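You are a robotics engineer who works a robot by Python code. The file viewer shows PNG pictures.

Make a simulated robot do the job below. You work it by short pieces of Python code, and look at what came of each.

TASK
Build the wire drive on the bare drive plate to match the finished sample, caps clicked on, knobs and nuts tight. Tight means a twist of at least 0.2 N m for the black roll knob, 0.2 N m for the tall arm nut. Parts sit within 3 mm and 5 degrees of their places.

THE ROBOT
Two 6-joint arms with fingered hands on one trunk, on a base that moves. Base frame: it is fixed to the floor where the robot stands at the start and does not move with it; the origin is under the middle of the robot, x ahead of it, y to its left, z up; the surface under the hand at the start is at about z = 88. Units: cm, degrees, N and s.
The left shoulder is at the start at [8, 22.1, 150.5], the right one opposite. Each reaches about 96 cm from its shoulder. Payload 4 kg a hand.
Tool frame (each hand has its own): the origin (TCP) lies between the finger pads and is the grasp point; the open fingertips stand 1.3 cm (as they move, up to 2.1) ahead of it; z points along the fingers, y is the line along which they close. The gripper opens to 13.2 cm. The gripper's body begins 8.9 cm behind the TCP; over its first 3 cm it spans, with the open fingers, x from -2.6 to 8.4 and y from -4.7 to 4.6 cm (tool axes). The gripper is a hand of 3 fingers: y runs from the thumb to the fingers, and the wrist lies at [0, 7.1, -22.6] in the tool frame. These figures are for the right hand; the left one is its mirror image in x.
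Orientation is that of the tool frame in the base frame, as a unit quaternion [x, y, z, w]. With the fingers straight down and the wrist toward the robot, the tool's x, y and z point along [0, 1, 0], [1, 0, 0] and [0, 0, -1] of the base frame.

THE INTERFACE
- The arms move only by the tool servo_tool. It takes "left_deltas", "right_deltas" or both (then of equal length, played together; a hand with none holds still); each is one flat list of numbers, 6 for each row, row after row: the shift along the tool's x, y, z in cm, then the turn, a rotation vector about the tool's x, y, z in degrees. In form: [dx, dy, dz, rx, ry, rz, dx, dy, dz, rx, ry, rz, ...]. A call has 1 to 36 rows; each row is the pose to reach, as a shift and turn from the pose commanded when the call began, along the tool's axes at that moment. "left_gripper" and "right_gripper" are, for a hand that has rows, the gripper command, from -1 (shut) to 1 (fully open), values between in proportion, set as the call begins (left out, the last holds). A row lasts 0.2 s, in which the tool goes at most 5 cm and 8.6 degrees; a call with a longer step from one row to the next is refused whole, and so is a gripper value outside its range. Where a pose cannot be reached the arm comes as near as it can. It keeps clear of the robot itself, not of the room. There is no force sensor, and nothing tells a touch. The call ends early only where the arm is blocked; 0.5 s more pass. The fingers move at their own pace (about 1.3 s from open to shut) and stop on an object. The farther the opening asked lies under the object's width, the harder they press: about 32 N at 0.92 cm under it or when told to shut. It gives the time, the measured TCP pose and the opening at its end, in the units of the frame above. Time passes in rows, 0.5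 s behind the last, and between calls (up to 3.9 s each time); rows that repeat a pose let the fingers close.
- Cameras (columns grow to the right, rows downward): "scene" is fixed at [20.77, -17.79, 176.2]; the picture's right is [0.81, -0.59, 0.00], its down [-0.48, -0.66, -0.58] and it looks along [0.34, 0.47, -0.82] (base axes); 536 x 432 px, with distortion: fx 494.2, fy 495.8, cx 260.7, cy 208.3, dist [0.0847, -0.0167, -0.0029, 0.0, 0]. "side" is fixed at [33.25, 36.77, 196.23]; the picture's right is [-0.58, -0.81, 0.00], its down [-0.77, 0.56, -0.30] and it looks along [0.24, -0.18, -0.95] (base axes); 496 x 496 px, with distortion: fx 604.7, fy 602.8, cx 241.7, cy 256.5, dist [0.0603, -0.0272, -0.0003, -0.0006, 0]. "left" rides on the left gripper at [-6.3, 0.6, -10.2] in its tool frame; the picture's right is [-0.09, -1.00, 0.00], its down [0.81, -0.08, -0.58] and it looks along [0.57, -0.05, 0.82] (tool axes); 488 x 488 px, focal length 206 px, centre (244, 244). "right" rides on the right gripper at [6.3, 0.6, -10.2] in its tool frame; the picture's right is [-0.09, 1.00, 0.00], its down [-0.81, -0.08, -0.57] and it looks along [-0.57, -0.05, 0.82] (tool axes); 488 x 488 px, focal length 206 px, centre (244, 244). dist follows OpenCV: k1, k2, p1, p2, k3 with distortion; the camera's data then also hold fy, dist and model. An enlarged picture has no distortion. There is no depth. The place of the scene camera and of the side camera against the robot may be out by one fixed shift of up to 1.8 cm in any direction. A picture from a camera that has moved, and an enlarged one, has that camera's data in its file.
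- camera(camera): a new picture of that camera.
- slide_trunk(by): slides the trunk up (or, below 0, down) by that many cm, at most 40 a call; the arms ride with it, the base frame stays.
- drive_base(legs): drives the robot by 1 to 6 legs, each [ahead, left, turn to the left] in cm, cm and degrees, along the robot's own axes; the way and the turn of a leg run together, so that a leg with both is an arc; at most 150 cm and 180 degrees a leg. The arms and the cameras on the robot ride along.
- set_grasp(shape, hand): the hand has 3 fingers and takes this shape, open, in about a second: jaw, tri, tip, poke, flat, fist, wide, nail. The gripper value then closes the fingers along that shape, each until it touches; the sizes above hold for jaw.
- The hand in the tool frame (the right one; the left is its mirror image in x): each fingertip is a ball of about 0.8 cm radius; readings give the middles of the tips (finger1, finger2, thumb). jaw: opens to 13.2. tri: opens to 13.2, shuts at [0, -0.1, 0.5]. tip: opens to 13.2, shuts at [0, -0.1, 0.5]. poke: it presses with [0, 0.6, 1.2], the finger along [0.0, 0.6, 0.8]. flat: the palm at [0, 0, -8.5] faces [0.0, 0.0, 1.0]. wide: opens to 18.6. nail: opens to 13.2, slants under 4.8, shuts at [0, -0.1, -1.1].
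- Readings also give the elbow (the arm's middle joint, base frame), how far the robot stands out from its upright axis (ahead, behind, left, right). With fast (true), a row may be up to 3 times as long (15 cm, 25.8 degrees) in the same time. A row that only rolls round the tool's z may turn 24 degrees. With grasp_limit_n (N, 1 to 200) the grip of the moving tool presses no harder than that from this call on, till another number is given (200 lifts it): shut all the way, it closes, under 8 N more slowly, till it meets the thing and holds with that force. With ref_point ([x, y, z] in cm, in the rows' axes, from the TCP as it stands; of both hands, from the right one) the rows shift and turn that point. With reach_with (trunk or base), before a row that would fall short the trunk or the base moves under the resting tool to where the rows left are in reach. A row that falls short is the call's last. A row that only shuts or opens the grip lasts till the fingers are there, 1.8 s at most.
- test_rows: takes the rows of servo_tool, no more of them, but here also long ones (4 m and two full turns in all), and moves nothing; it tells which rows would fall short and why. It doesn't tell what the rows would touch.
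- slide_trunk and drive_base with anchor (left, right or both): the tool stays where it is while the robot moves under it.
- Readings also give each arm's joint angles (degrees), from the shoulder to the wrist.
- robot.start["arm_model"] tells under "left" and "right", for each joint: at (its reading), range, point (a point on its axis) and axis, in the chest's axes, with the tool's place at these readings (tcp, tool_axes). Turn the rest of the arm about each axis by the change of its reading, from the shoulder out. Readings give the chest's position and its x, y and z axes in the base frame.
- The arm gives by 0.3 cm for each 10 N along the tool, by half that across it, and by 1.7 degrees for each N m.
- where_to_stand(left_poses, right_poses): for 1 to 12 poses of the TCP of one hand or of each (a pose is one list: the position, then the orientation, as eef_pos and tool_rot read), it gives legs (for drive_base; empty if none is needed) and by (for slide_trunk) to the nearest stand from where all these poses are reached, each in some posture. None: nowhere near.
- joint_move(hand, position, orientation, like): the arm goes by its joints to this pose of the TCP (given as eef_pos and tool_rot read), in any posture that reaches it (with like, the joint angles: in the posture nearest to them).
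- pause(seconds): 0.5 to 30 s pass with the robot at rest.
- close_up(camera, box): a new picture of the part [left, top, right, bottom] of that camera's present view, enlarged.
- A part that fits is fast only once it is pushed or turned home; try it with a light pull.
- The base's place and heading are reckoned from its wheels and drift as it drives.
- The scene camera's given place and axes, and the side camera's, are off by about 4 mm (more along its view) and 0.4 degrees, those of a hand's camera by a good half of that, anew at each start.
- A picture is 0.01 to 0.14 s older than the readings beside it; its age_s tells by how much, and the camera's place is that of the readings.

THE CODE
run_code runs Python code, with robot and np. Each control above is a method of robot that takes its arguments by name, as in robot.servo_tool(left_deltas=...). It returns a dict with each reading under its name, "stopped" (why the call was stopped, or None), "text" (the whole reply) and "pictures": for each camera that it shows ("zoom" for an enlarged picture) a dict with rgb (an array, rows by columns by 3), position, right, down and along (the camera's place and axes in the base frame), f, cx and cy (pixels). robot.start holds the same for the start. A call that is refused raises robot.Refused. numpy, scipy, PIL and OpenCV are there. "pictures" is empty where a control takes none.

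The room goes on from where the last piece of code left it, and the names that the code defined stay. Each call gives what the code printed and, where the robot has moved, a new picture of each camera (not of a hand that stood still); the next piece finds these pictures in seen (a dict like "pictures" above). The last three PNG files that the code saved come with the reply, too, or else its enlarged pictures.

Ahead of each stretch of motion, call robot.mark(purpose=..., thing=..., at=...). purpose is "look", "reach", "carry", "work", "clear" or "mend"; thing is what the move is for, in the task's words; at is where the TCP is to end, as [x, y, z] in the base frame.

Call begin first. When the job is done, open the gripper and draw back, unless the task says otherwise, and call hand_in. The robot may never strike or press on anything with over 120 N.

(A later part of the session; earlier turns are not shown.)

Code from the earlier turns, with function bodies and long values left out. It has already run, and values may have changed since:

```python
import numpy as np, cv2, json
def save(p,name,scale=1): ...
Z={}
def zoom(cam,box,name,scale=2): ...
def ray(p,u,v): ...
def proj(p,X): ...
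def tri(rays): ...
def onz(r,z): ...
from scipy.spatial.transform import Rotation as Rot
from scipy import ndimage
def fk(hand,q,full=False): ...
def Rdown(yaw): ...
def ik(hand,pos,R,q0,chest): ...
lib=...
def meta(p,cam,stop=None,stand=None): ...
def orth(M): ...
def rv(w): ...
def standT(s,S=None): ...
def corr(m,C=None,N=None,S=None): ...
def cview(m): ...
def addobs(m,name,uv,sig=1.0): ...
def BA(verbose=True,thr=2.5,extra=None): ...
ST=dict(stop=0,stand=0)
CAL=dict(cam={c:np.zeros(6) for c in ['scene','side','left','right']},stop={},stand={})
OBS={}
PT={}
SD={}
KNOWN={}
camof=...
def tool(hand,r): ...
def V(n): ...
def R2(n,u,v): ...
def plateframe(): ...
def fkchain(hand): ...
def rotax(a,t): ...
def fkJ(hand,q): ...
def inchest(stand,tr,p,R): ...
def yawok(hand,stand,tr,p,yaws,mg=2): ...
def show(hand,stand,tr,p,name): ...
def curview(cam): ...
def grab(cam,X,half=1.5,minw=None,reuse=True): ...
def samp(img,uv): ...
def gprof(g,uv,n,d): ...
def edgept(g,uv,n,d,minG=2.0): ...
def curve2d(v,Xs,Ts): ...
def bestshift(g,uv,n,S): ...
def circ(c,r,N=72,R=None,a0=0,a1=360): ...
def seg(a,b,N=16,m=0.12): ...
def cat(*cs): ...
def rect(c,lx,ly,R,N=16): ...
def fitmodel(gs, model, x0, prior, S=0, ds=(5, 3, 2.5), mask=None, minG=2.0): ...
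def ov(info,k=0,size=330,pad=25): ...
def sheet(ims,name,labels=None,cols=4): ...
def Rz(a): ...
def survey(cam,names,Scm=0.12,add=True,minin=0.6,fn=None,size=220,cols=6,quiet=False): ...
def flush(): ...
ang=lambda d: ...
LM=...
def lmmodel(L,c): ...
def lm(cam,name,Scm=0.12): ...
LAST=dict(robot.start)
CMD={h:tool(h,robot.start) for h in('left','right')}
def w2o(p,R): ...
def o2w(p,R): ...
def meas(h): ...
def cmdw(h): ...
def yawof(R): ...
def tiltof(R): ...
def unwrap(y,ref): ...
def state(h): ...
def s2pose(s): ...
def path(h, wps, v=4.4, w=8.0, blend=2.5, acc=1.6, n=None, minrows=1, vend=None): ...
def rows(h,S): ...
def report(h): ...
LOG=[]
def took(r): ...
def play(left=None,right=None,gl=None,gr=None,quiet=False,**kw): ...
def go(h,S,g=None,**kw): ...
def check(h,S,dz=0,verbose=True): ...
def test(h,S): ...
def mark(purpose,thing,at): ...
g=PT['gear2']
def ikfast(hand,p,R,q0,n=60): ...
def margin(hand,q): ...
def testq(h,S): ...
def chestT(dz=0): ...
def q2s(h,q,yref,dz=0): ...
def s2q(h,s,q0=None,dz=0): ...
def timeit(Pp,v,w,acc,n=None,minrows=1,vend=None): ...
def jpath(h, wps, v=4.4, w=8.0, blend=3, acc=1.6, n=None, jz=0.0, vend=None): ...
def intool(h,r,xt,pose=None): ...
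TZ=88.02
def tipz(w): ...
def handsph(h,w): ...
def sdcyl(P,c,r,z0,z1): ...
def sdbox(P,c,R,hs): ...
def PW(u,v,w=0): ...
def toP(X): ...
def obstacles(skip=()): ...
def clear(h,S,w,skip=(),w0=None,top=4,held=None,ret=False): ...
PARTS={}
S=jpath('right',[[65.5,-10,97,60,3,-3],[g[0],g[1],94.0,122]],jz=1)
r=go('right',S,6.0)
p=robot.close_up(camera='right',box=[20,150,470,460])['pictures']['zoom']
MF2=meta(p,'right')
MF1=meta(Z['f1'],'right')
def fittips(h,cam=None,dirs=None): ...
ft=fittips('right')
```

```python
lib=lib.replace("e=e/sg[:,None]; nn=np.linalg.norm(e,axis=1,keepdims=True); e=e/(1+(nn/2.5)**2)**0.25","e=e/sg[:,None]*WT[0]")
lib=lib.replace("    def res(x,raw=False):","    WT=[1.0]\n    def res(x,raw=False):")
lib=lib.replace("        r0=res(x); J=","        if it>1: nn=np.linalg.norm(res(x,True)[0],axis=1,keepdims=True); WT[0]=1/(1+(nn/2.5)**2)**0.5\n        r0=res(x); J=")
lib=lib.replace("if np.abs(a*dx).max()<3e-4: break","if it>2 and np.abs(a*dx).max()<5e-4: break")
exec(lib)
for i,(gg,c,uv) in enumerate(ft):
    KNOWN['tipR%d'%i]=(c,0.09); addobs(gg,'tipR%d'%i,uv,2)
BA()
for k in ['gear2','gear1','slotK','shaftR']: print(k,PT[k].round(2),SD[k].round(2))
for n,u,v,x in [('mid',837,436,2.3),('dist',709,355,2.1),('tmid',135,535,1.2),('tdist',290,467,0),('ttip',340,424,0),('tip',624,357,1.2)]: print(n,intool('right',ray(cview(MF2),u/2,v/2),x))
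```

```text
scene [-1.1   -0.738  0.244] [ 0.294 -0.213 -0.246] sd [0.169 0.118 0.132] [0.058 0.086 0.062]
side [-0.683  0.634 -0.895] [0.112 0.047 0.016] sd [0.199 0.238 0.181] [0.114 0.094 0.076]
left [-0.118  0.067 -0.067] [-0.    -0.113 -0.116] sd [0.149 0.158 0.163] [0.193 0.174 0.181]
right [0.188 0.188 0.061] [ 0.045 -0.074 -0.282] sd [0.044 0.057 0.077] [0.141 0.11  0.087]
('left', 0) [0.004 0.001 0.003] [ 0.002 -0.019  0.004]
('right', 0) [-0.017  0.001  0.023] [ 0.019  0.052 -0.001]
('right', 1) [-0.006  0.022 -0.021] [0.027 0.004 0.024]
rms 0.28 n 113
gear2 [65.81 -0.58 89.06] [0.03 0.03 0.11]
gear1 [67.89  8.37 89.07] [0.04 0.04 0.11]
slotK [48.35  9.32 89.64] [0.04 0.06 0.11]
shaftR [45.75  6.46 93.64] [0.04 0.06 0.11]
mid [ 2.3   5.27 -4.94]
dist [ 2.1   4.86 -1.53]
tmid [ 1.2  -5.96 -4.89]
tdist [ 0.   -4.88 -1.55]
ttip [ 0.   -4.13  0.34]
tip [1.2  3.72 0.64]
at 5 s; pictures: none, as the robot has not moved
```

```python
lib7=r'''
def tipz(w): return .5
FW=np.array([0,2,6,13.2]); FD=np.array([[2.5,-1.0],[3.3,-1.2],[4.88,-1.53],[6.93,-1.8]]); FM=np.array([[4.5,-4.4],[4.8,-4.6],[5.3,-4.95],[5.6,-5.1]])
def handsph(h,w):
    out=[]; B=np.array([3.3,-9.5]); it=lambda A:np.array([np.interp(w,FW,A[:,0]),np.interp(w,FW,A[:,1])])
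    for x,sg,dr,dz in((1.2,1,0,0),(-1.2,1,0,0),(0,-1,.07,-.1)):
        ch=[(B,1.15),(it(FM)+[8*dr,0],1.15),(it(FD)+[0,-dz],.9),(np.array([w/2+.8,.5]),.8)]
        for (a,ra),(b,rb) in zip(ch[:-1],ch[1:]):
            for t in np.linspace(0,1,6)[1:]:
                p=a+(b-a)*t; out.append([x,sg*(p[0]+dr),p[1]+dz,ra+(rb-ra)*t+dr])
    m=1 if h=='right' else -1
    out+=[[0,y,-11,2.9] for y in(-1.9,0,1.9)]+[[0,1,-14,4.2],[0,4,-18.5,4.5],[0,7.1,-22.6,5.5],[m*6.7,.6,-10.8,1.9],[m*4.8,1,-13,1.2]]
    return np.array(out)
def resync(h,rot=False):
    p,R=tool(h,LAST); CMD[h]=(p,R if rot else CMD[h][1])
ONTABLE=set(PARTS)
def refresh():
    global TZ
    TZ=PT['slotK'][2]-1.59
    for n in ONTABLE:
        k=n+'h2' if n.startswith('arm') else n
        PARTS[n]['c']=np.r_[PT[k][:2],TZ]
def coff(r): return (r+.8-np.sqrt((r+.8)**2-1.44))/2
def tcpfor(c,yaw,r,z): return np.r_[np.asarray(c[:2])-coff(r)*Rdown(yaw)[:2,1],z,yaw]
'''
exec(lib7); refresh(); print(TZ)
resync('right')
tg=tcpfor(PT['gear2'],122,2.5,TZ+1.38)
S=path('right',[[tg[0],tg[1],tg[2]+2.5,122],tg],v=2,acc=1,vend=.4); check('right',S); clear('right',S,6)
r=go('right',S)
a=survey('right',['gear2','orange1'],Scm=.2,fn='a.png',size=300,cols=3); BA()
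```

```text
88.05300188016876
rows 6 ikerr 0.00 margin 0.5 qmin [-27.  40.   0.  22. -43. -81. -89.] qmax [-27.  47.   0.  43. -40. -71. -80.] qend [-27.  47.   0.  22. -43. -71. -80.]
clear [(0.08, 'table', (5, 14)), (0.58, 'gear2', (5, 29)), (0.61, 'sampleplate', (5, 39)), (2.54, 'gear1', (5, 27))]
right t 7.2 pos [65.84 -0.99 89.47] yaw 121.94 tilt [-0.03  0.11] | err [-0.03 -0.32  0.04] -0.06 [-0.03  0.11] w 5.96 tips [[1.2, 3.77, 0.46], [-1.23, 3.8, 0.56], [0.02, -3.99, 0.39]] q [-26.6, 43.5, 0.0, 29.4, -41.8, -73.4, -82.7] chest 150.47
right gear2 [0.    0.    0.423] inl 0.00 REJ
scene [-1.1   -0.738  0.244] [ 0.294 -0.213 -0.246] sd [0.169 0.118 0.132] [0.058 0.086 0.062]
side [-0.683  0.634 -0.895] [0.112 0.047 0.016] sd [0.199 0.238 0.181] [0.114 0.094 0.076]
left [-0.118  0.067 -0.067] [-0.    -0.113 -0.116] sd [0.149 0.158 0.163] [0.193 0.174 0.181]
right [0.188 0.188 0.061] [ 0.045 -0.074 -0.282] sd [0.044 0.057 0.077] [0.141 0.11  0.087]
('left', 0) [0.004 0.001 0.003] [ 0.002 -0.019  0.004]
('right', 0) [-0.017  0.001  0.023] [ 0.019  0.052 -0.001]
('right', 1) [-0.006  0.022 -0.021] [0.027 0.004 0.024]
rms 0.28 n 113
at 7 s; pictures: scene, right, side, a.png
```

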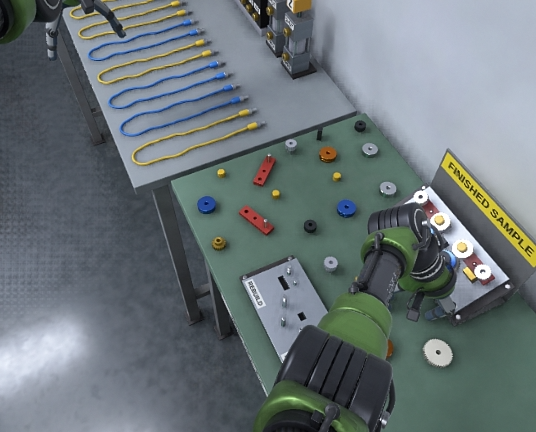

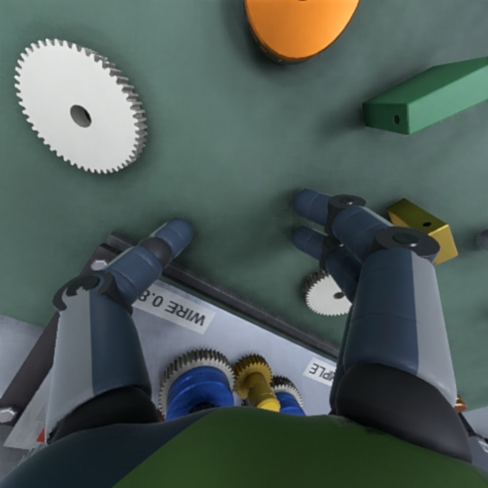

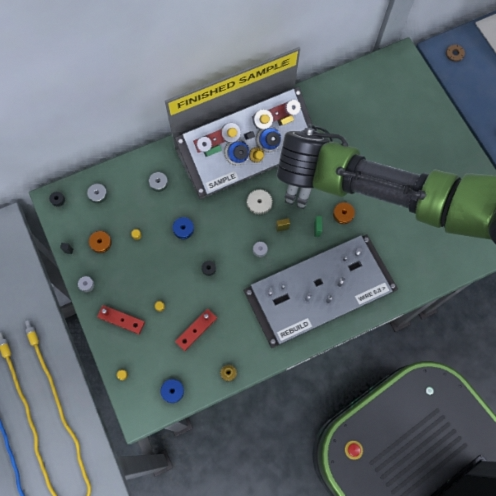

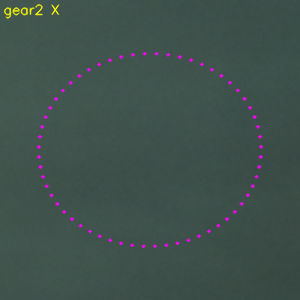

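```python
print(r['text'])
def fullray(cam,u,v):
    m=cview(curview(cam)); x=np.array([(u-m['cx'])/m['f'],(v-m['cy'])/m['f']])
    if m['dist'] is not None:
        x0=x.copy()
        for _ in range(5): x=x0/(1+m['dist'][0]*(x@x)+m['dist'][1]*(x@x)**2)
    d=m['along']+m['right']*x[0]+m['down']*x[1]; return m['position'],d/np.linalg.norm(d)
print(onz(fullray('right',81,116),89.06),onz(fullray('scene',438,352),89.06))
PT['gear2b']=onz(fullray('right',81,116),89.06); LM['gear2b']=LM['gear2']
a=survey('right',['gear2b','green'],Scm=.3,fn='a.png',size=300,cols=3)
b=survey('scene',['gear2b'],Scm=.3)
c=survey('side',['green','brass','orange1','gear1','nut1'],Scm=.3,add=False)
BA(); print(PT['gear2b'])
zoom('scene',[380,270,480,370],'g1'); zoom('right',[60,170,260,370],'g2')
```

```text
clock: 7.2
left_eef_pos: [43.17, 78.34, 110.28]
left_tool_rot: [0.708, 0.706, -0.002, 0.0]
left_width: 13.19
left_shape: jaw
left_fingertips: [[-1.25, 7.41, 0.49], [1.14, 7.45, 0.5], [-0.09, -7.46, 0.34]]
left_joint angles: [53.2, 69.6, 0.0, 13.6, -32.5, -107.0, -56.2]
left_elbow: [29.96, 51.28, 141.09]
right_eef_pos: [65.84, -0.99, 89.47]
right_tool_rot: [-0.275, 0.961, 0.0, -0.001]
right_width: 5.96
right_shape: jaw
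right_fingertips: [[1.2, 3.77, 0.46], [-1.23, 3.8, 0.56], [0.02, -3.99, 0.39]]
right_joint angles: [-26.6, 43.5, 0.0, 29.4, -41.8, -73.4, -82.7]
right_elbow: [33.71, -9.42, 125.78]
right joints allow a turn about the tool's z of: [0.0, -70.0]
trunk travel left (down, up): [-75.8, 8.2]
robot x, y, heading: [-0.16, 0.09, 0.0]
stands out: [70.7, 29.0, 83.8, 31.3]
chest position: [0.51, 0.46, 150.47]
chest axes: [[1.0, 0.0, -0.0031], [0.0, 1.0, -0.0024], [0.0031, 0.0024, 1.0]]
[64.13596982 -9.66001732 89.06      ] [63.99342387 -9.64414718 89.06      ]
right gear2b [ 0.026 -0.005  0.434] inl 1.00 
right green [  0.048   0.13    2.98    1.054 -36.217] inl 0.66 
scene gear2b [-0.094 -0.078  0.427] inl 1.00 
side green [ -0.028  -0.008   2.973   1.047 -36.831] inl 1.00 
side brass [   0.011    0.003    2.393    1.087 -112.907] inl 1.00 
side orange1 [-0.006  0.004  0.504  0.429  0.097] inl 0.91 
side gear1 [ 0.005 -0.002  0.42 ] inl 1.00 
side nut1 [ 0.012 -0.003  0.431] inl 0.85 
scene [-1.031 -0.738  0.326] [ 0.295 -0.241 -0.263] sd [0.164 0.118 0.127] [0.058 0.085 0.061]
side [-0.671  0.565 -0.798] [ 0.087  0.046 -0.012] sd [0.198 0.234 0.174] [0.113 0.094 0.075]
left [-0.112  0.062 -0.063] [ 0.003 -0.106 -0.111] sd [0.148 0.157 0.163] [0.193 0.174 0.181]
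right [0.19  0.14  0.041] [-0.032 -0.083 -0.29 ] sd [0.041 0.054 0.076] [0.138 0.109 0.087]
('left', 0) [0.003 0.001 0.003] [ 0.001 -0.018  0.004]
('right', 0) [-0.017 -0.001  0.037] [ 0.021  0.058 -0.005]
('right', 1) [ 0.02   0.045 -0.005] [ 0.06  -0.03   0.027]
('right', 2) [-0.029 -0.025 -0.031] [-0.024  0.026  0.001]
rms 0.29 n 116
[64.09232252 -9.70741219 89.02395114]
at 7 s; pictures: a.png, g1.png, g2.png
```

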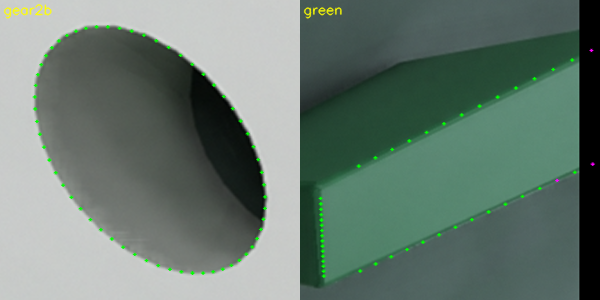

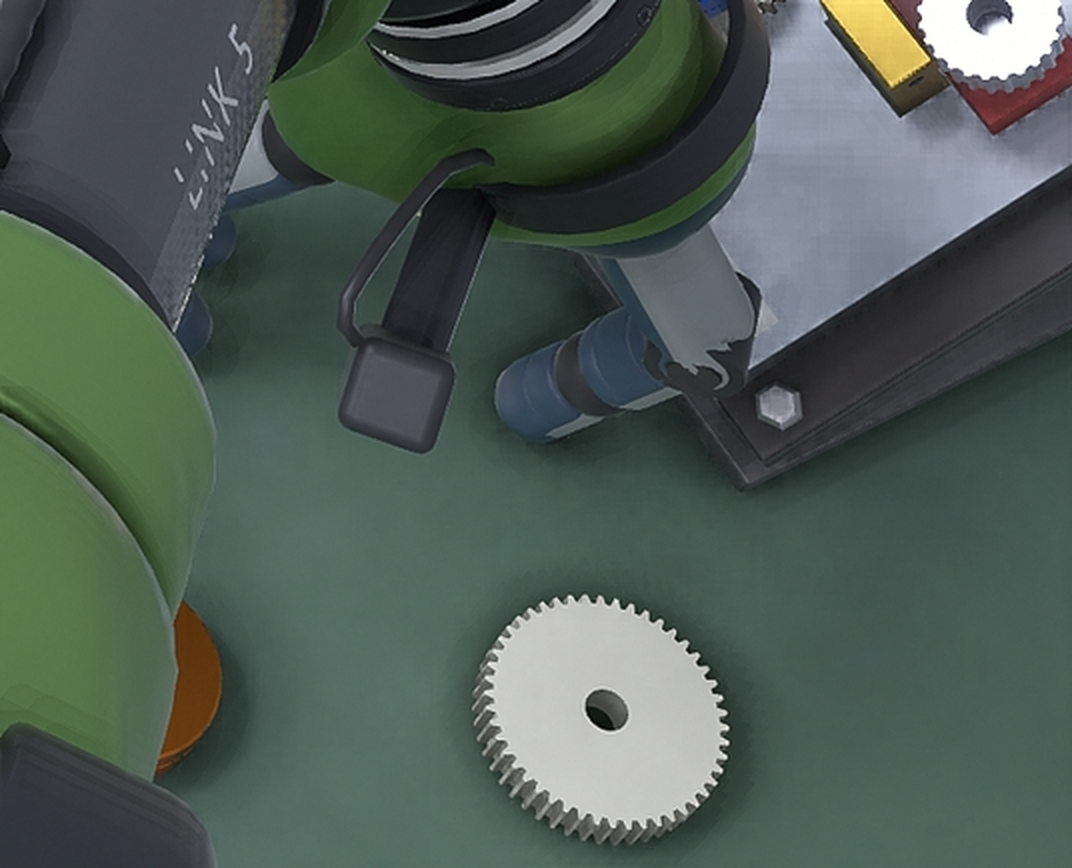

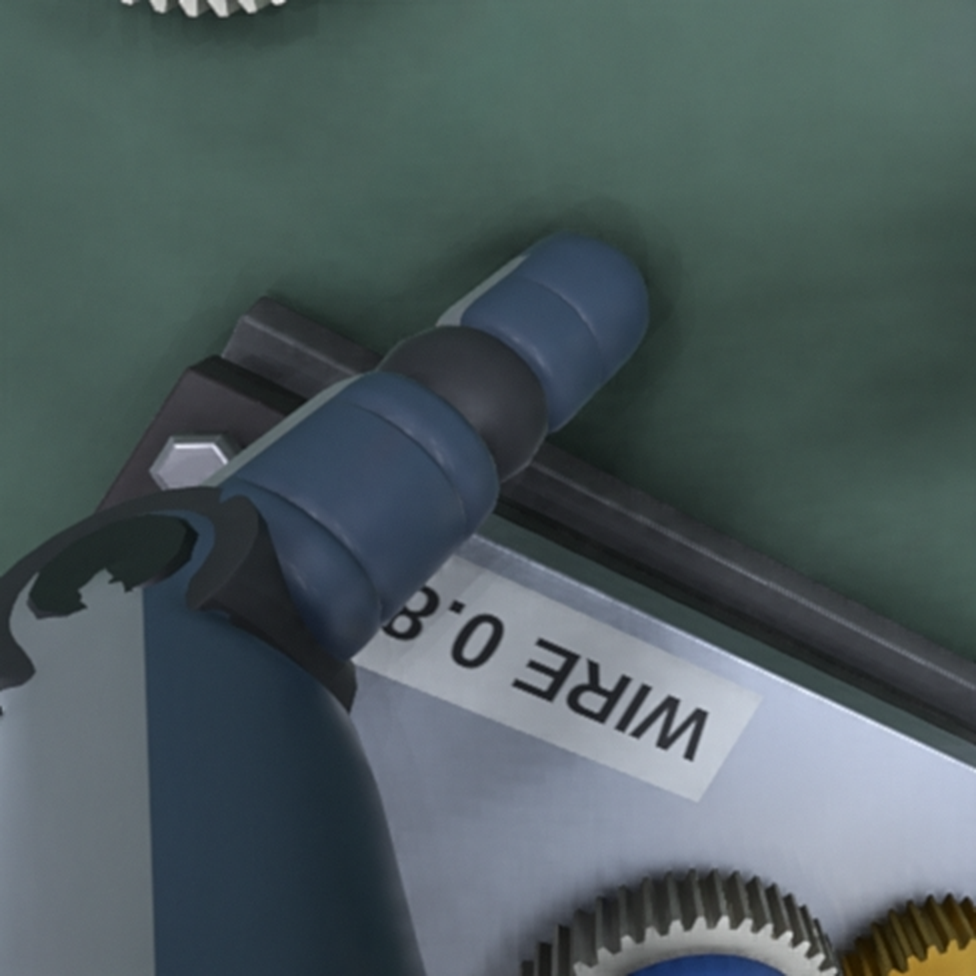

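```python
for e in LOG:
    h,st,s,(p,R),w,tp,q=e
    f=q2s(h,np.array(q),s[3]); print(st,'cmd',s.round(2),'meas',p.round(2),'fk',f.round(2),'fk-meas',(f[:3]-p).round(2))
    qq,_=s2q(h,s,q); print('   ik',qq.round(1),q)
print(np.array(robot.start['right_eef_pos']),q2s('right',np.array(robot.start['right_joint angles']),0).round(2))
for k in list(OBS):
    if k==('right',2,'green'): del OBS[k]
PARTS['gear2']['c']=np.r_[PT['gear2b'][:2],TZ]; ONTABLE.discard('gear2')
G=PT['gear2b']
for yaw in [110,122,135,150]:
    tg=tcpfor(G,yaw,2.5,TZ+1.38); print(yaw); check('right',[np.r_[tg,0,0]]); clear('right',[tg],7.5)
```

```text
1 cmd [ 65.67  -0.55  94.   122.     0.    -0.  ] meas [65.4  -0.54 94.14] fk [ 65.02  -0.78  94.31 122.02   0.06  -0.15] fk-meas [-0.38 -0.24  0.17]
   ik [-26.9  39.8   0.   43.9 -40.3 -81.9 -89.8] [-27.0, 37.6, 0.0, 48.3, -40.1, -83.5, -91.1]
2 cmd [ 65.87  -0.67  89.43 122.     0.     0.  ] meas [65.84 -0.99 89.47] fk [ 65.57  -0.95  89.66 122.     0.12  -0.14] fk-meas [-0.27  0.04  0.19]
   ik [-26.7  46.7   0.   22.8 -42.5 -71.1 -80.3] [-26.6, 43.5, 0.0, 29.4, -41.8, -73.4, -82.7]
[ 66.6  -14.42  98.58] [ 66.32 -14.46  98.75  -0.02   0.04  -0.05]
110
rows 1 ikerr 0.00 margin 25.5 qmin [-19.  33.   0.  47. -40. -82. -85.] qmax [-19.  33.   0.  47. -40. -82. -85.] qend [-19.  33.   0.  47. -40. -82. -85.]
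clear [(0.08, 'table', (0, 14)), (1.3, 'gear2', (0, 29)), (2.49, 'orange1', (0, 10)), (5.61, 'sampleplate', (0, 27))]
122
rows 1 ikerr 0.00 margin 31.3 qmin [-19.  30.   0.  53. -40. -76. -95.] qmax [-19.  30.   0.  53. -40. -76. -95.] qend [-19.  30.   0.  53. -40. -76. -95.]
clear [(0.08, 'table', (0, 14)), (1.3, 'gear2', (0, 29)), (2.12, 'orange1', (0, 10)), (5.76, 'sampleplate', (0, 43))]
135
rows 1 ikerr 0.00 margin 36.4 qmin [ -19.   27.    0.   58.  -38.  -69. -108.] qmax [ -19.   27.    0.   58.  -38.  -69. -108.] qend [ -19.   27.    0.   58.  -38.  -69. -108.]
clear [(0.08, 'table', (0, 14)), (1.3, 'gear2', (0, 14)), (2.2, 'orange1', (0, 10)), (4.77, 'sampleplate', (0, 42))]
150
rows 1 ikerr 0.00 margin 41.1 qmin [ -17.   24.    0.   63.  -33.  -62. -123.] qmax [ -17.   24.    0.   63.  -33.  -62. -123.] qend [ -17.   24.    0.   63.  -33.  -62. -123.]
clear [(0.08, 'table', (0, 14)), (1.3, 'gear2', (0, 14)), (2.1, 'orange1', (0, 25)), (3.52, 'sampleplate', (0, 41))]
at 7 s; pictures: none, as the robot has not moved
```

```python
s=state('right'); CMD['right']=(CMD['right'][0]+[0,-.15,0],CMD['right'][1])
tg=tcpfor(G,135,2.5,TZ+1.38)
S=path('right',[[65.0,-1.6,93,122],[tg[0],tg[1]+1,93,133],[tg[0],tg[1],TZ+3.0,135]],v=3,acc=1,vend=.4,blend=2)
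check('right',S); clear('right',S,7.4,w0=6)
mark('mend','white gear',tg)
r=go('right',S,7.4)
a=survey('right',['gear2b','orange1','green'],Scm=.2,fn='a.png',size=300,cols=3); BA()
```

```text
rows 10 ikerr 0.01 margin 7.4 qmin [ -27.   26.    0.   29.  -42.  -81. -110.] qmax [-19.  44.   0.  64. -37. -72. -83.] qend [ -19.   26.    0.   62.  -37.  -72. -110.]
clear [(0.65, 'table', (0, 14)), (0.88, 'sampleplate', (0, 39)), (1.74, 'gear2', (9, 29)), (2.42, 'green', (1, 11))]
right t 10.4 pos [64.12 -9.74 91.06] yaw 135.13 tilt [ 0.15 -0.06] | err [-0.05  0.05  0.01] 0.13 [ 0.15 -0.06] w 7.18 tips [[1.13, 4.36, 0.56], [-1.24, 4.4, 0.49], [0.01, -4.62, 0.33]] q [-18.5, 25.2, 0.0, 63.8, -37.0, -72.2, -110.1] chest 150.47
right gear2b [-0.092 -0.101  0.427] inl 1.00 
right orange1 [ 0.033 -0.244  0.504  0.43   0.09 ] inl 0.92 
right green [ -0.191  -0.185   2.98    1.05  -36.291] inl 0.48 REJ
scene [-1.181 -0.737  0.18 ] [ 0.307 -0.179 -0.234] sd [0.162 0.118 0.118] [0.058 0.084 0.059]
side [-0.716  0.696 -1.017] [0.131 0.032 0.046] sd [0.199 0.235 0.164] [0.113 0.094 0.072]
left [-0.13   0.078 -0.075] [-0.006 -0.129 -0.128] sd [0.148 0.157 0.163] [0.193 0.174 0.181]
right [0.185 0.132 0.048] [-0.109 -0.024 -0.188] sd [0.04  0.054 0.075] [0.135 0.106 0.079]
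('left', 0) [0.004 0.001 0.003] [ 0.003 -0.022  0.004]
('right', 0) [-0.014 -0.     0.012] [ 0.015  0.042 -0.   ]
('right', 1) [ 0.029  0.03  -0.062] [-0.009 -0.037  0.048]
('right', 2) [-0.05  -0.013 -0.011] [-0.007  0.055 -0.034]
('right', 3) [0.014 0.005 0.062] [ 0.056 -0.015  0.003]
rms 0.32 n 117
at 10 s; pictures: scene, right, side, a.png
```

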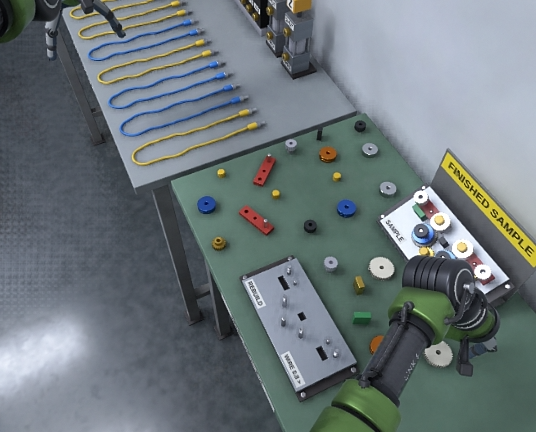

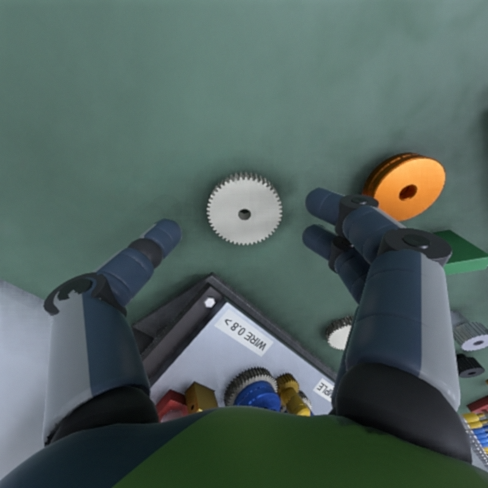

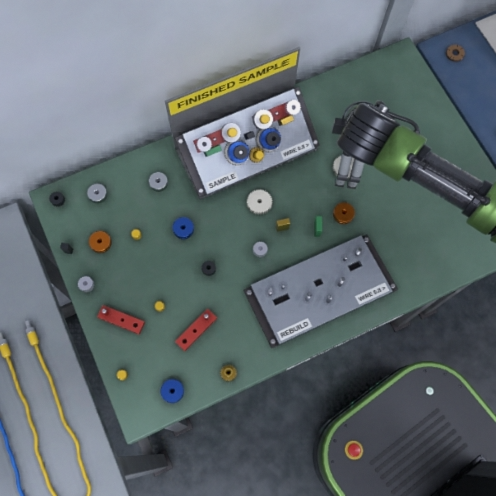

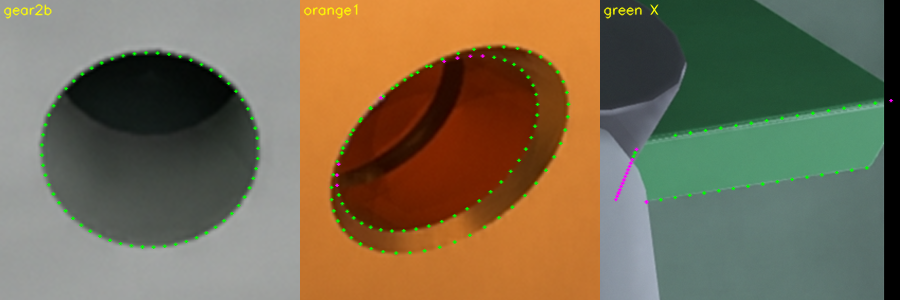

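```python
SIGP=0.06; SIGR=0.09; BA(False); refresh()
def truep(h):
    p,R=tool(h,LAST); n=CAL['stop'].get((h,ST['stop']))
    if n is not None:
        c=curview(h)['position']; Rn=rv(n[3:]); p=c+n[:3]+Rn@(p-c); R=Rn@R
    return o2w(p,R)
def truerep(h):
    p,R=truep(h); s=state(h); print('true',p.round(3),'yaw %.2f'%unwrap(yawof(R),s[3]),'tilt',tiltof(R).round(2),'true-cmd',(p-s[:3]).round(3),'TZ %.3f'%TZ); return p,R
p,R=truerep('right'); G=PT['gear2b']; print(G)
s=state('right'); tg=tcpfor(G,135,2.5,TZ+1.36); tg[:3]-=(p-s[:3])*0.7
S=path('right',[tg],v=.6,acc=.4,vend=.2); print(S.round(2))
mark('reach','white gear',tg)
r=go('right',S)
a=survey('right',['gear2b','orange1'],Scm=.2); BA(False); truerep('right')
```

```text
true [64.13  -9.703 91.153] yaw 135.13 tilt [ 0.2  -0.06] true-cmd [-0.042  0.084  0.1  ] TZ 88.006
[64.05719736 -9.71189911 88.9956684 ]
[[ 64.17  -9.8   90.78 135.     0.     0.  ]
 [ 64.17  -9.82  90.26 135.     0.     0.  ]
 [ 64.17  -9.83  89.78 135.     0.     0.  ]
 [ 64.17  -9.84  89.46 135.     0.     0.  ]
 [ 64.17  -9.85  89.3  135.     0.     0.  ]]
right t 11.8 pos [64.13 -9.84 89.37] yaw 135.13 tilt [ 0.15 -0.06] | err [-0.04  0.01  0.07] 0.13 [ 0.15 -0.06] w 7.14 tips [[1.13, 4.36, 0.56], [-1.24, 4.4, 0.49], [0.01, -4.62, 0.33]] q [-18.4, 25.8, 0.0, 59.9, -37.6, -69.6, -108.1] chest 150.47
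right gear2b [0.076 0.125 0.431] inl 1.00 
right orange1 [0.111 0.078 0.512 0.433 0.086] inl 0.97 
true [64.063 -9.919 89.397] yaw 135.15 tilt [ 0.14 -0.03] true-cmd [-0.103 -0.069  0.101] TZ 88.006
at 12 s; pictures: scene, right, side, 116_zoom.png, 117_zoom.png
```

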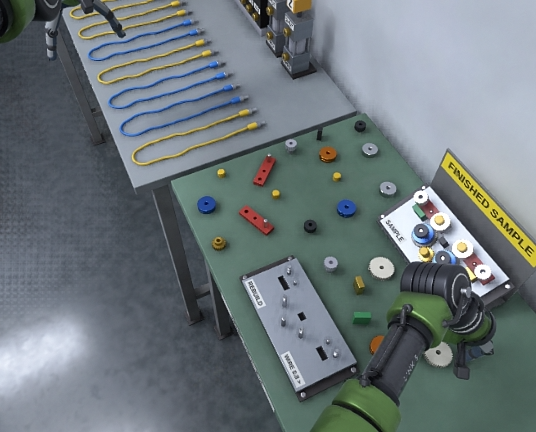

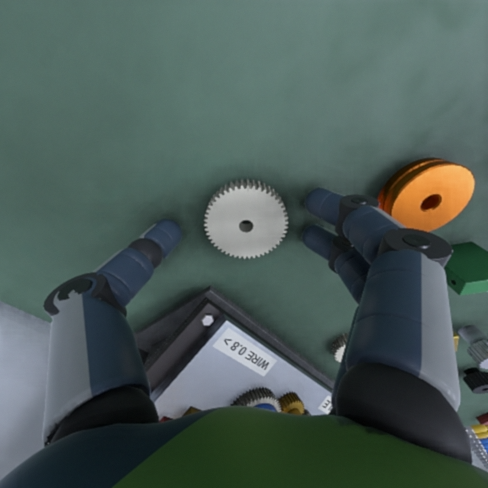

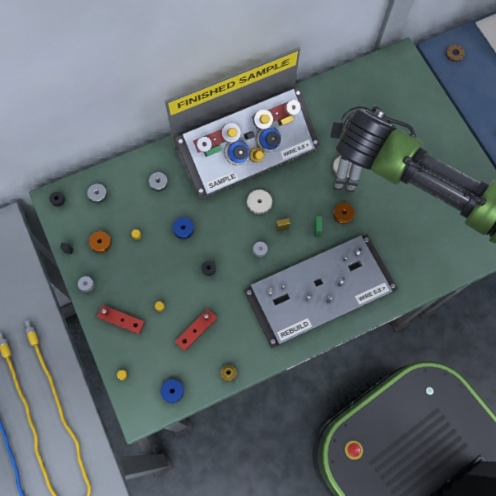

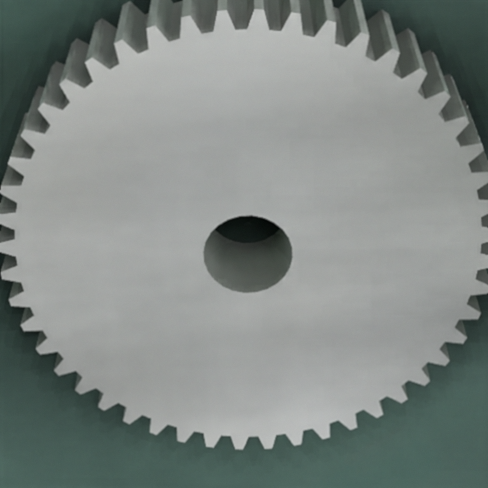

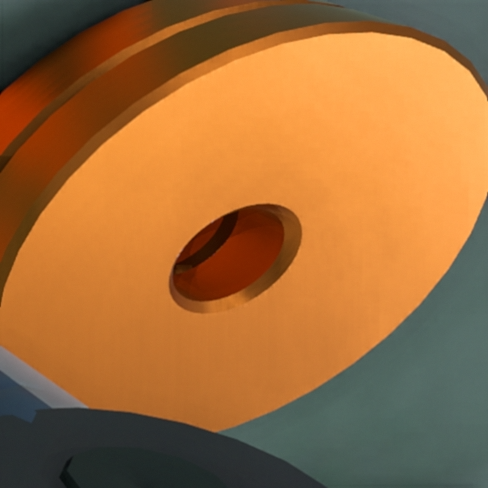

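```python
lib8=r'''
def gearcurve(N,rt,rr,wt,wr,z=0):
    X=[];T=[]
    for k in range(N):
        R=Rz(360*k/N)
        for a,b in(((rr,-wr),(rt,-wt)),((rt,-wt),(rt,wt)),((rt,wt),(rr,wr))):
            a=np.r_[a,z];b=np.r_[b,z]; X.append(R@(a+b)/2); T.append(R@(b-a)/np.linalg.norm(b-a))
        R=Rz(360*(k+.5)/N); X.append(R@[rr,0,z]); T.append(R@[0,1,0])
    return np.array(X),np.array(T)
def phase(g,c,r,N,R=np.eye(3),a0=0,a1=360):
    v=cview(g); a=np.linspace(a0,a1,int(N*24*(a1-a0)/360),endpoint=False); X=c+r*np.stack([np.cos(np.radians(a)),np.sin(np.radians(a)),0*a],1)@R.T
    I=samp(g['sm'],proj(v,X)).mean(1); I=I-ndimage.uniform_filter1d(I,24,mode='wrap'); F=(I*np.exp(1j*N*np.radians(a))).mean()
    return np.degrees(np.angle(F))/N,abs(F)
def posed(X,T,c,x):
    R=rv(np.radians(np.r_[x[3:5],0]))@Rz(x[5]); return np.asarray(c)+x[:3]+X@R.T,T@R.T
def occl(h,w=None,pad=.12):
    p,R=truep(h); H=handsph(h,LAST[h+'_width'] if w is None else w); C=H[:,:3]@R.T+p; rr=H[:,3]+pad
    def m(g,v,X):
        CC,r2=(C[:-2],rr[:-2]) if g['cam']==h else (C,rr)
        if g['cam']==h: CC,r2=CC[:45],r2[:45]
        d=X-v['position']; L=np.linalg.norm(d,axis=1); d=d/L[:,None]; q=CC-v['position']; t=d@q.T; e=np.sqrt(np.maximum((q**2).sum(1)[None]-t**2,0))
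        return ~((e<r2[None])&(t<L[:,None]+.3)&(t>0)).any(1)
    return m
'''
exec(lib8)
G=PT['gear2b']; gg=grab('right',G,2.8,reuse=False)
for N in (46,47,48,49,50): print(N,phase(gg,G,2.42,N))
ph=phase(gg,G,2.42,48)[0]
x,info=fitmodel([gg],lambda x:posed(*gearcurve(48,*x[3:7]),G,np.r_[x[:2],0,0,0,x[2]]),[0,0,ph,2.5,2.28,.05,.11],[.1,.1,1,.1,.1,.05,.05],0,(4,3,2,2))
print(x.round(3),info['inl'],info['med']); sheet([ov(info,0,900)],'a.png'); GEARP=x[3:7].copy()
```

```text
46 (np.float64(2.7028005732136235), np.float64(1.535479454810219))
47 (np.float64(0.3713398698492538), np.float64(3.5274455180650484))
48 (np.float64(0.49482185430423803), np.float64(18.7587459634368))
49 (np.float64(-2.797883151569045), np.float64(2.1295084553987653))
50 (np.float64(1.6628113917555922), np.float64(0.8586784866320074))
[-0.003  0.002  0.536  2.451  2.271  0.042  0.102] 1.0 0.13745190554529385
at 12 s; pictures: a.png
```

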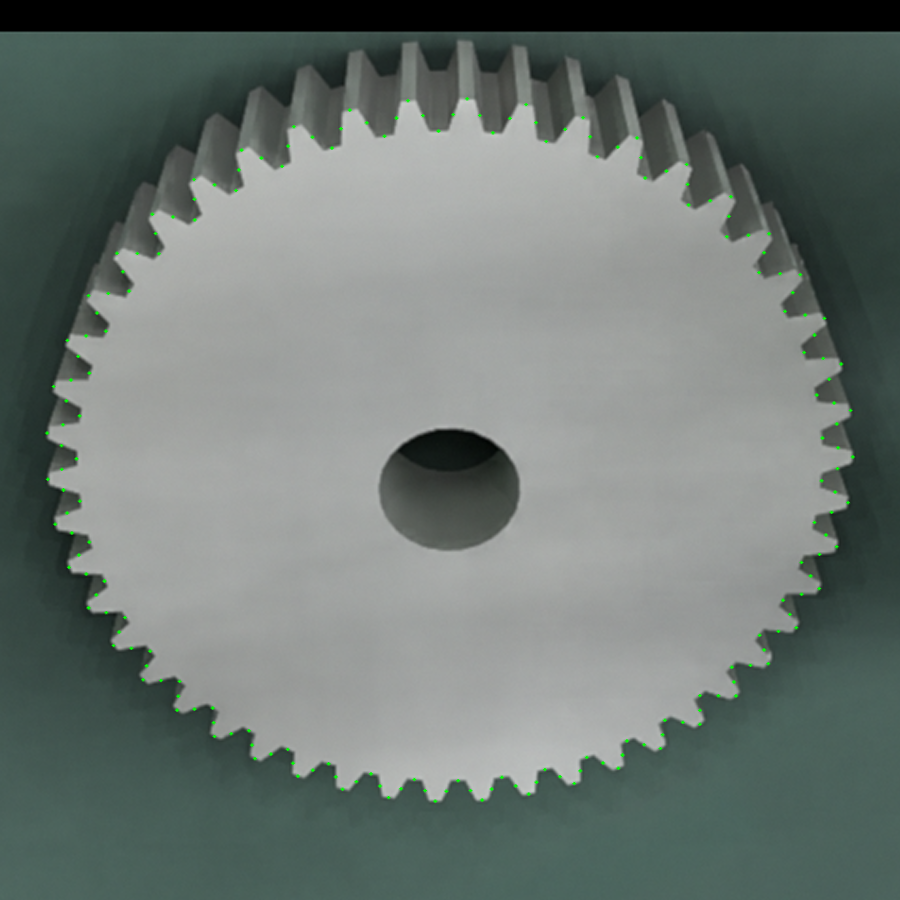

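```python
def fitheld(h,X,T,c0,yaw0,half,S=20,pr=(.5,.5,.3,3,3,5),ds=(5,3,2),cams=None,fn='a.png',tilt0=(0,0),size=600):
    gs=[grab(c,c0,half,reuse=False) for c in (cams or [h])]
    x,info=fitmodel(gs,lambda x:posed(X,T,c0,x),[0,0,0,tilt0[0],tilt0[1],yaw0],pr,S,ds,mask=occl(h))
    c=c0+x[:3]; p,R=truep(h); Rp=rv(np.radians(np.r_[x[3:5],0]))@Rz(x[5])
    print('part',c.round(3),'tilt',x[3:5].round(2),'yaw %.2f'%x[5],'inl %.2f med %.2f'%(info['inl'],info['med']),'in tool',(R.T@(c-p)).round(3))
    if fn: sheet([ov(info,k,size) for k in range(len(gs))],fn)
    HELD[h]=(R.T@(c-p),R.T@Rp); return c,x[3:5],x[5],info
HELD={}
def heldnow(h):
    p,R=truep(h); a,B=HELD[h]; Rp=R@B; y=np.degrees(np.arctan2(Rp[1,0]-Rp[0,1],Rp[0,0]+Rp[1,1])); return p+R@a,Rot.from_matrix(Rp@Rz(-y)).as_rotvec(degrees=True)[:2],y
s=state('right'); s[:3]+=[.05,.08,-.07]
r=go('right',[s,s],0,grasp_limit_n=15)
a=survey('right',['orange1'],Scm=.2); BA(False); truerep('right')
gg=grab('right',G,2.9,reuse=False)
xh,ih=fitmodel([gg],lambda x:circ(G+[x[0],x[1],0],.427),[0,0],[1,1],40); c0=G+[xh[0],xh[1],0]; print(xh,ih['inl'])
GX,GT=cat(gearcurve(48,*GEARP),circ([0,0,0],.427,40))
fitheld('right',GX,GT,c0,phase(gg,c0,2.37,48)[0],2.9,S=0);
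```

```text
right t 12.7 pos [64.31 -9.7  89.35] yaw 135.03 tilt [0.47 0.07] | err [0.09 0.07 0.12] 0.03 [0.47 0.07] w 5.55 tips [[1.16, 3.79, 0.49], [-1.23, 3.68, 0.47], [-0.01, -3.42, 0.45]] q [-18.4, 26.1, 0.0, 59.5, -37.3, -69.5, -108.2] chest 150.51
right orange1 [-0.059  0.137  0.516  0.437  0.087] inl 0.97 
true [64.338 -9.746 89.302] yaw 135.02 tilt [0.43 0.05] true-cmd [0.122 0.025 0.076] TZ 88.006
[0.01481989 0.04534448] 1.0
part [64.026 -9.666 89.098] tilt [ 0.04 -0.26] yaw 0.62 inl 0.99 med 0.09 in tool [0.166 0.276 0.205]
at 13 s; pictures: scene, right, side, a.png
```

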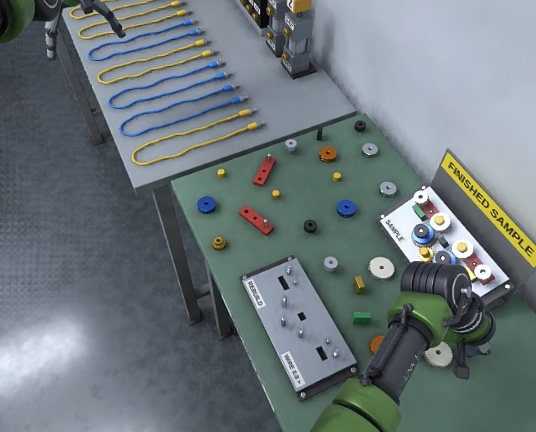

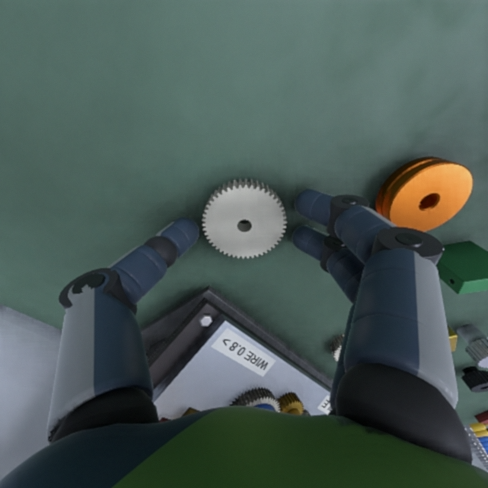

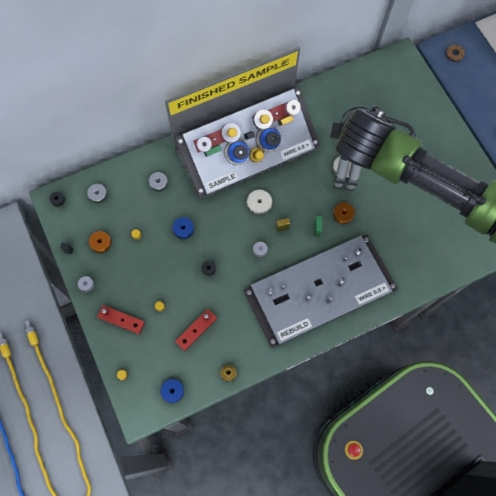

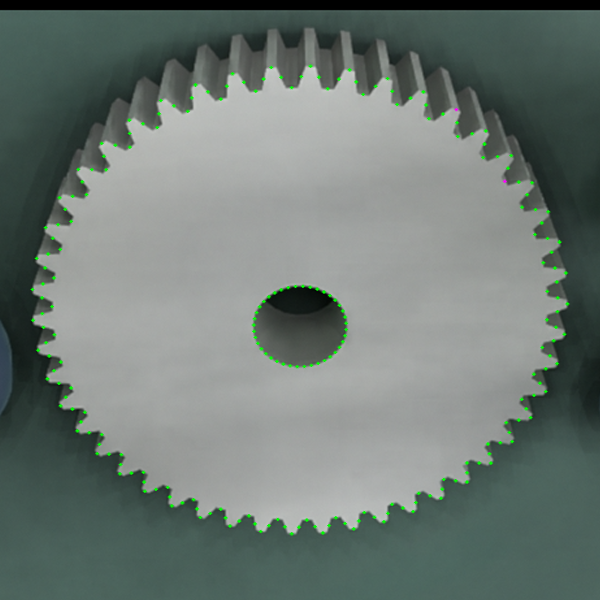

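```python
def sync(h):
    r=robot.camera(camera=h); took(r); report(h); return r
r=sync('right'); print(r['text'][:300])
a=survey('right',['orange1'],Scm=.2); BA(False); truerep('right')
gg=grab('right',G,2.9,reuse=False)
xh,ih=fitmodel([gg],lambda x:circ(G+[x[0],x[1],0],.427),[0,0],[1,1],40); c0=G+[xh[0],xh[1],0]; print(xh,ih['inl'])
fitheld('right',GX,GT,c0,phase(gg,c0,2.37,48)[0],2.9,S=0);
zoom('right',[150,140,350,340],'g2')
```

```text
right t 12.7 pos [64.31 -9.7  89.35] yaw 135.03 tilt [0.47 0.07] | err [0.09 0.07 0.12] 0.03 [0.47 0.07] w 5.55 tips [[1.16, 3.79, 0.49], [-1.23, 3.68, 0.47], [-0.01, -3.42, 0.45]] q [-18.4, 26.1, 0.0, 59.5, -37.3, -69.5, -108.2] chest 150.51
taken
right orange1 [-0.044  0.102  0.516  0.437  0.087] inl 0.95 
true [64.333 -9.736 89.311] yaw 135.02 tilt [0.44 0.06] true-cmd [0.116 0.034 0.086] TZ 88.006
[0.01544262 0.05251077] 1.0
part [64.022 -9.663 89.108] tilt [ 0.04 -0.25] yaw 0.62 inl 0.99 med 0.10 in tool [0.169 0.271 0.204]
at 13 s; pictures: a.png, g2.png
```

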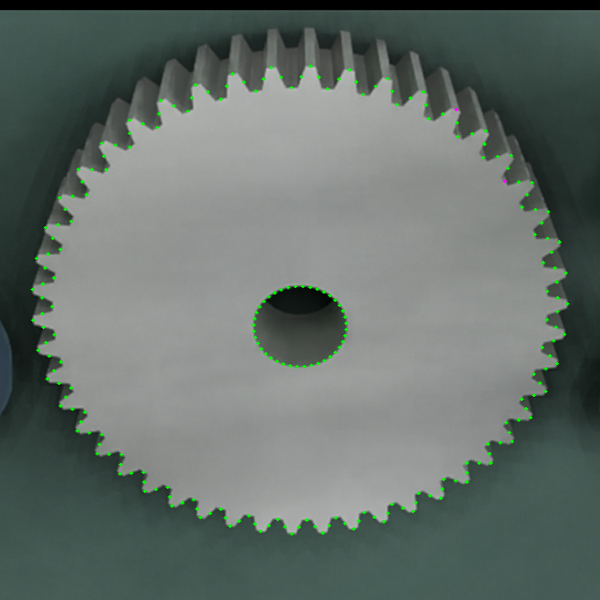

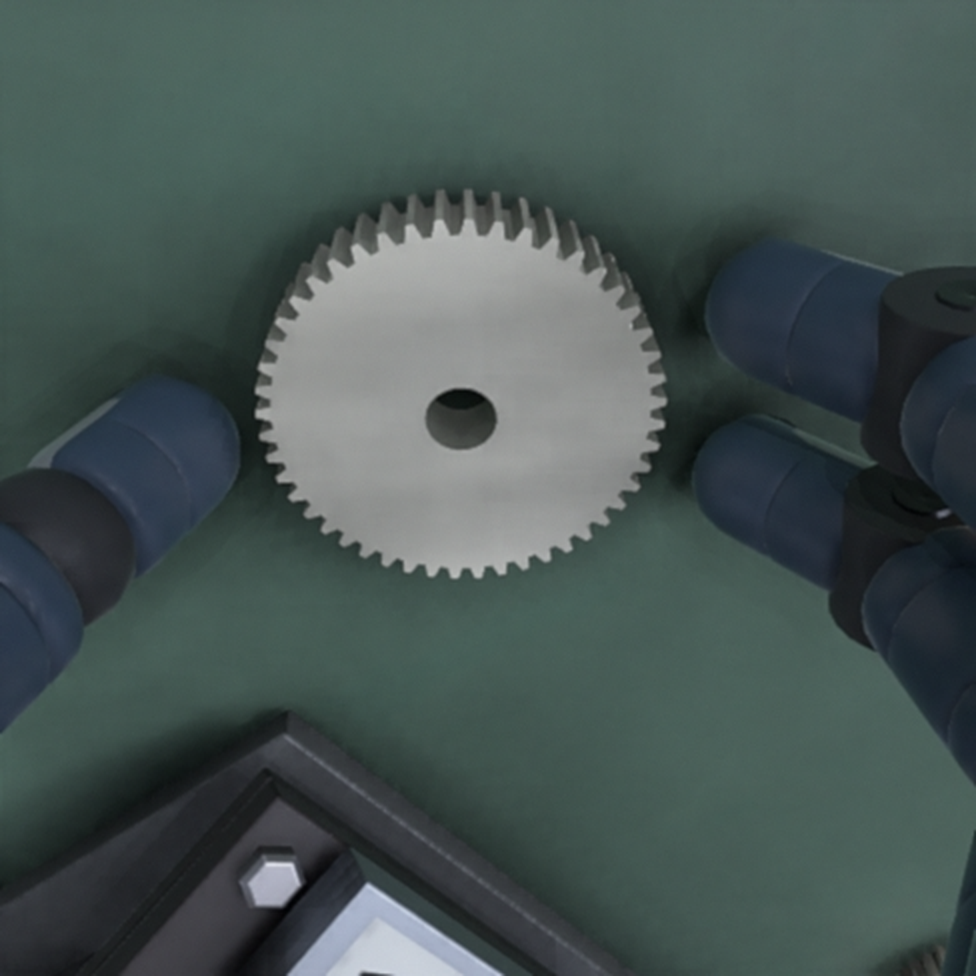

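```python
for k in list(OBS):
    if k[0]=='right' and k[1] in(5,6): del OBS[k]
def grip(h,w,lim=None,n=1):
    kw={} if lim is None else dict(grasp_limit_n=lim)
    return go(h,[state(h)]*n,w,**kw)
r=grip('right',0,15)
a=survey('right',['orange1'],Scm=.2); BA(False); truerep('right')
gg=grab('right',G,2.9,reuse=False)
xh,ih=fitmodel([gg],lambda x:circ(G+[x[0],x[1],0],.427),[0,0],[1,1],40); c0=G+[xh[0],xh[1],0]; print(xh,ih['inl'])
fitheld('right',GX,GT,c0,phase(gg,c0,2.37,48)[0],2.9,S=0);
zoom('right',[150,140,350,340],'g2')
```

```text
right t 13.6 pos [64.35 -9.74 89.38] yaw 135.03 tilt [ 0.15 -0.06] | err [0.13 0.03 0.15] 0.03 [ 0.15 -0.06] w 4.34 tips [[1.22, 3.05, 0.47], [-1.2, 3.08, 0.46], [0.03, -2.76, 0.43]] q [-18.4, 26.0, 0.0, 59.5, -37.6, -69.5, -108.0] chest 150.51
right orange1 [-0.037  0.155  0.519  0.439  0.087] inl 0.95 
true [64.372 -9.812 89.308] yaw 135.03 tilt [ 0.1  -0.08] true-cmd [ 0.156 -0.042  0.082] TZ 88.006
[-0.04627079  0.08124602] 1.0
part [63.934 -9.656 89.166] tilt [-0.06 -0.22] yaw 0.51 inl 0.82 med 0.09 in tool [0.199 0.421 0.141]
at 14 s; pictures: scene, right, side, a.png, g2.png
```

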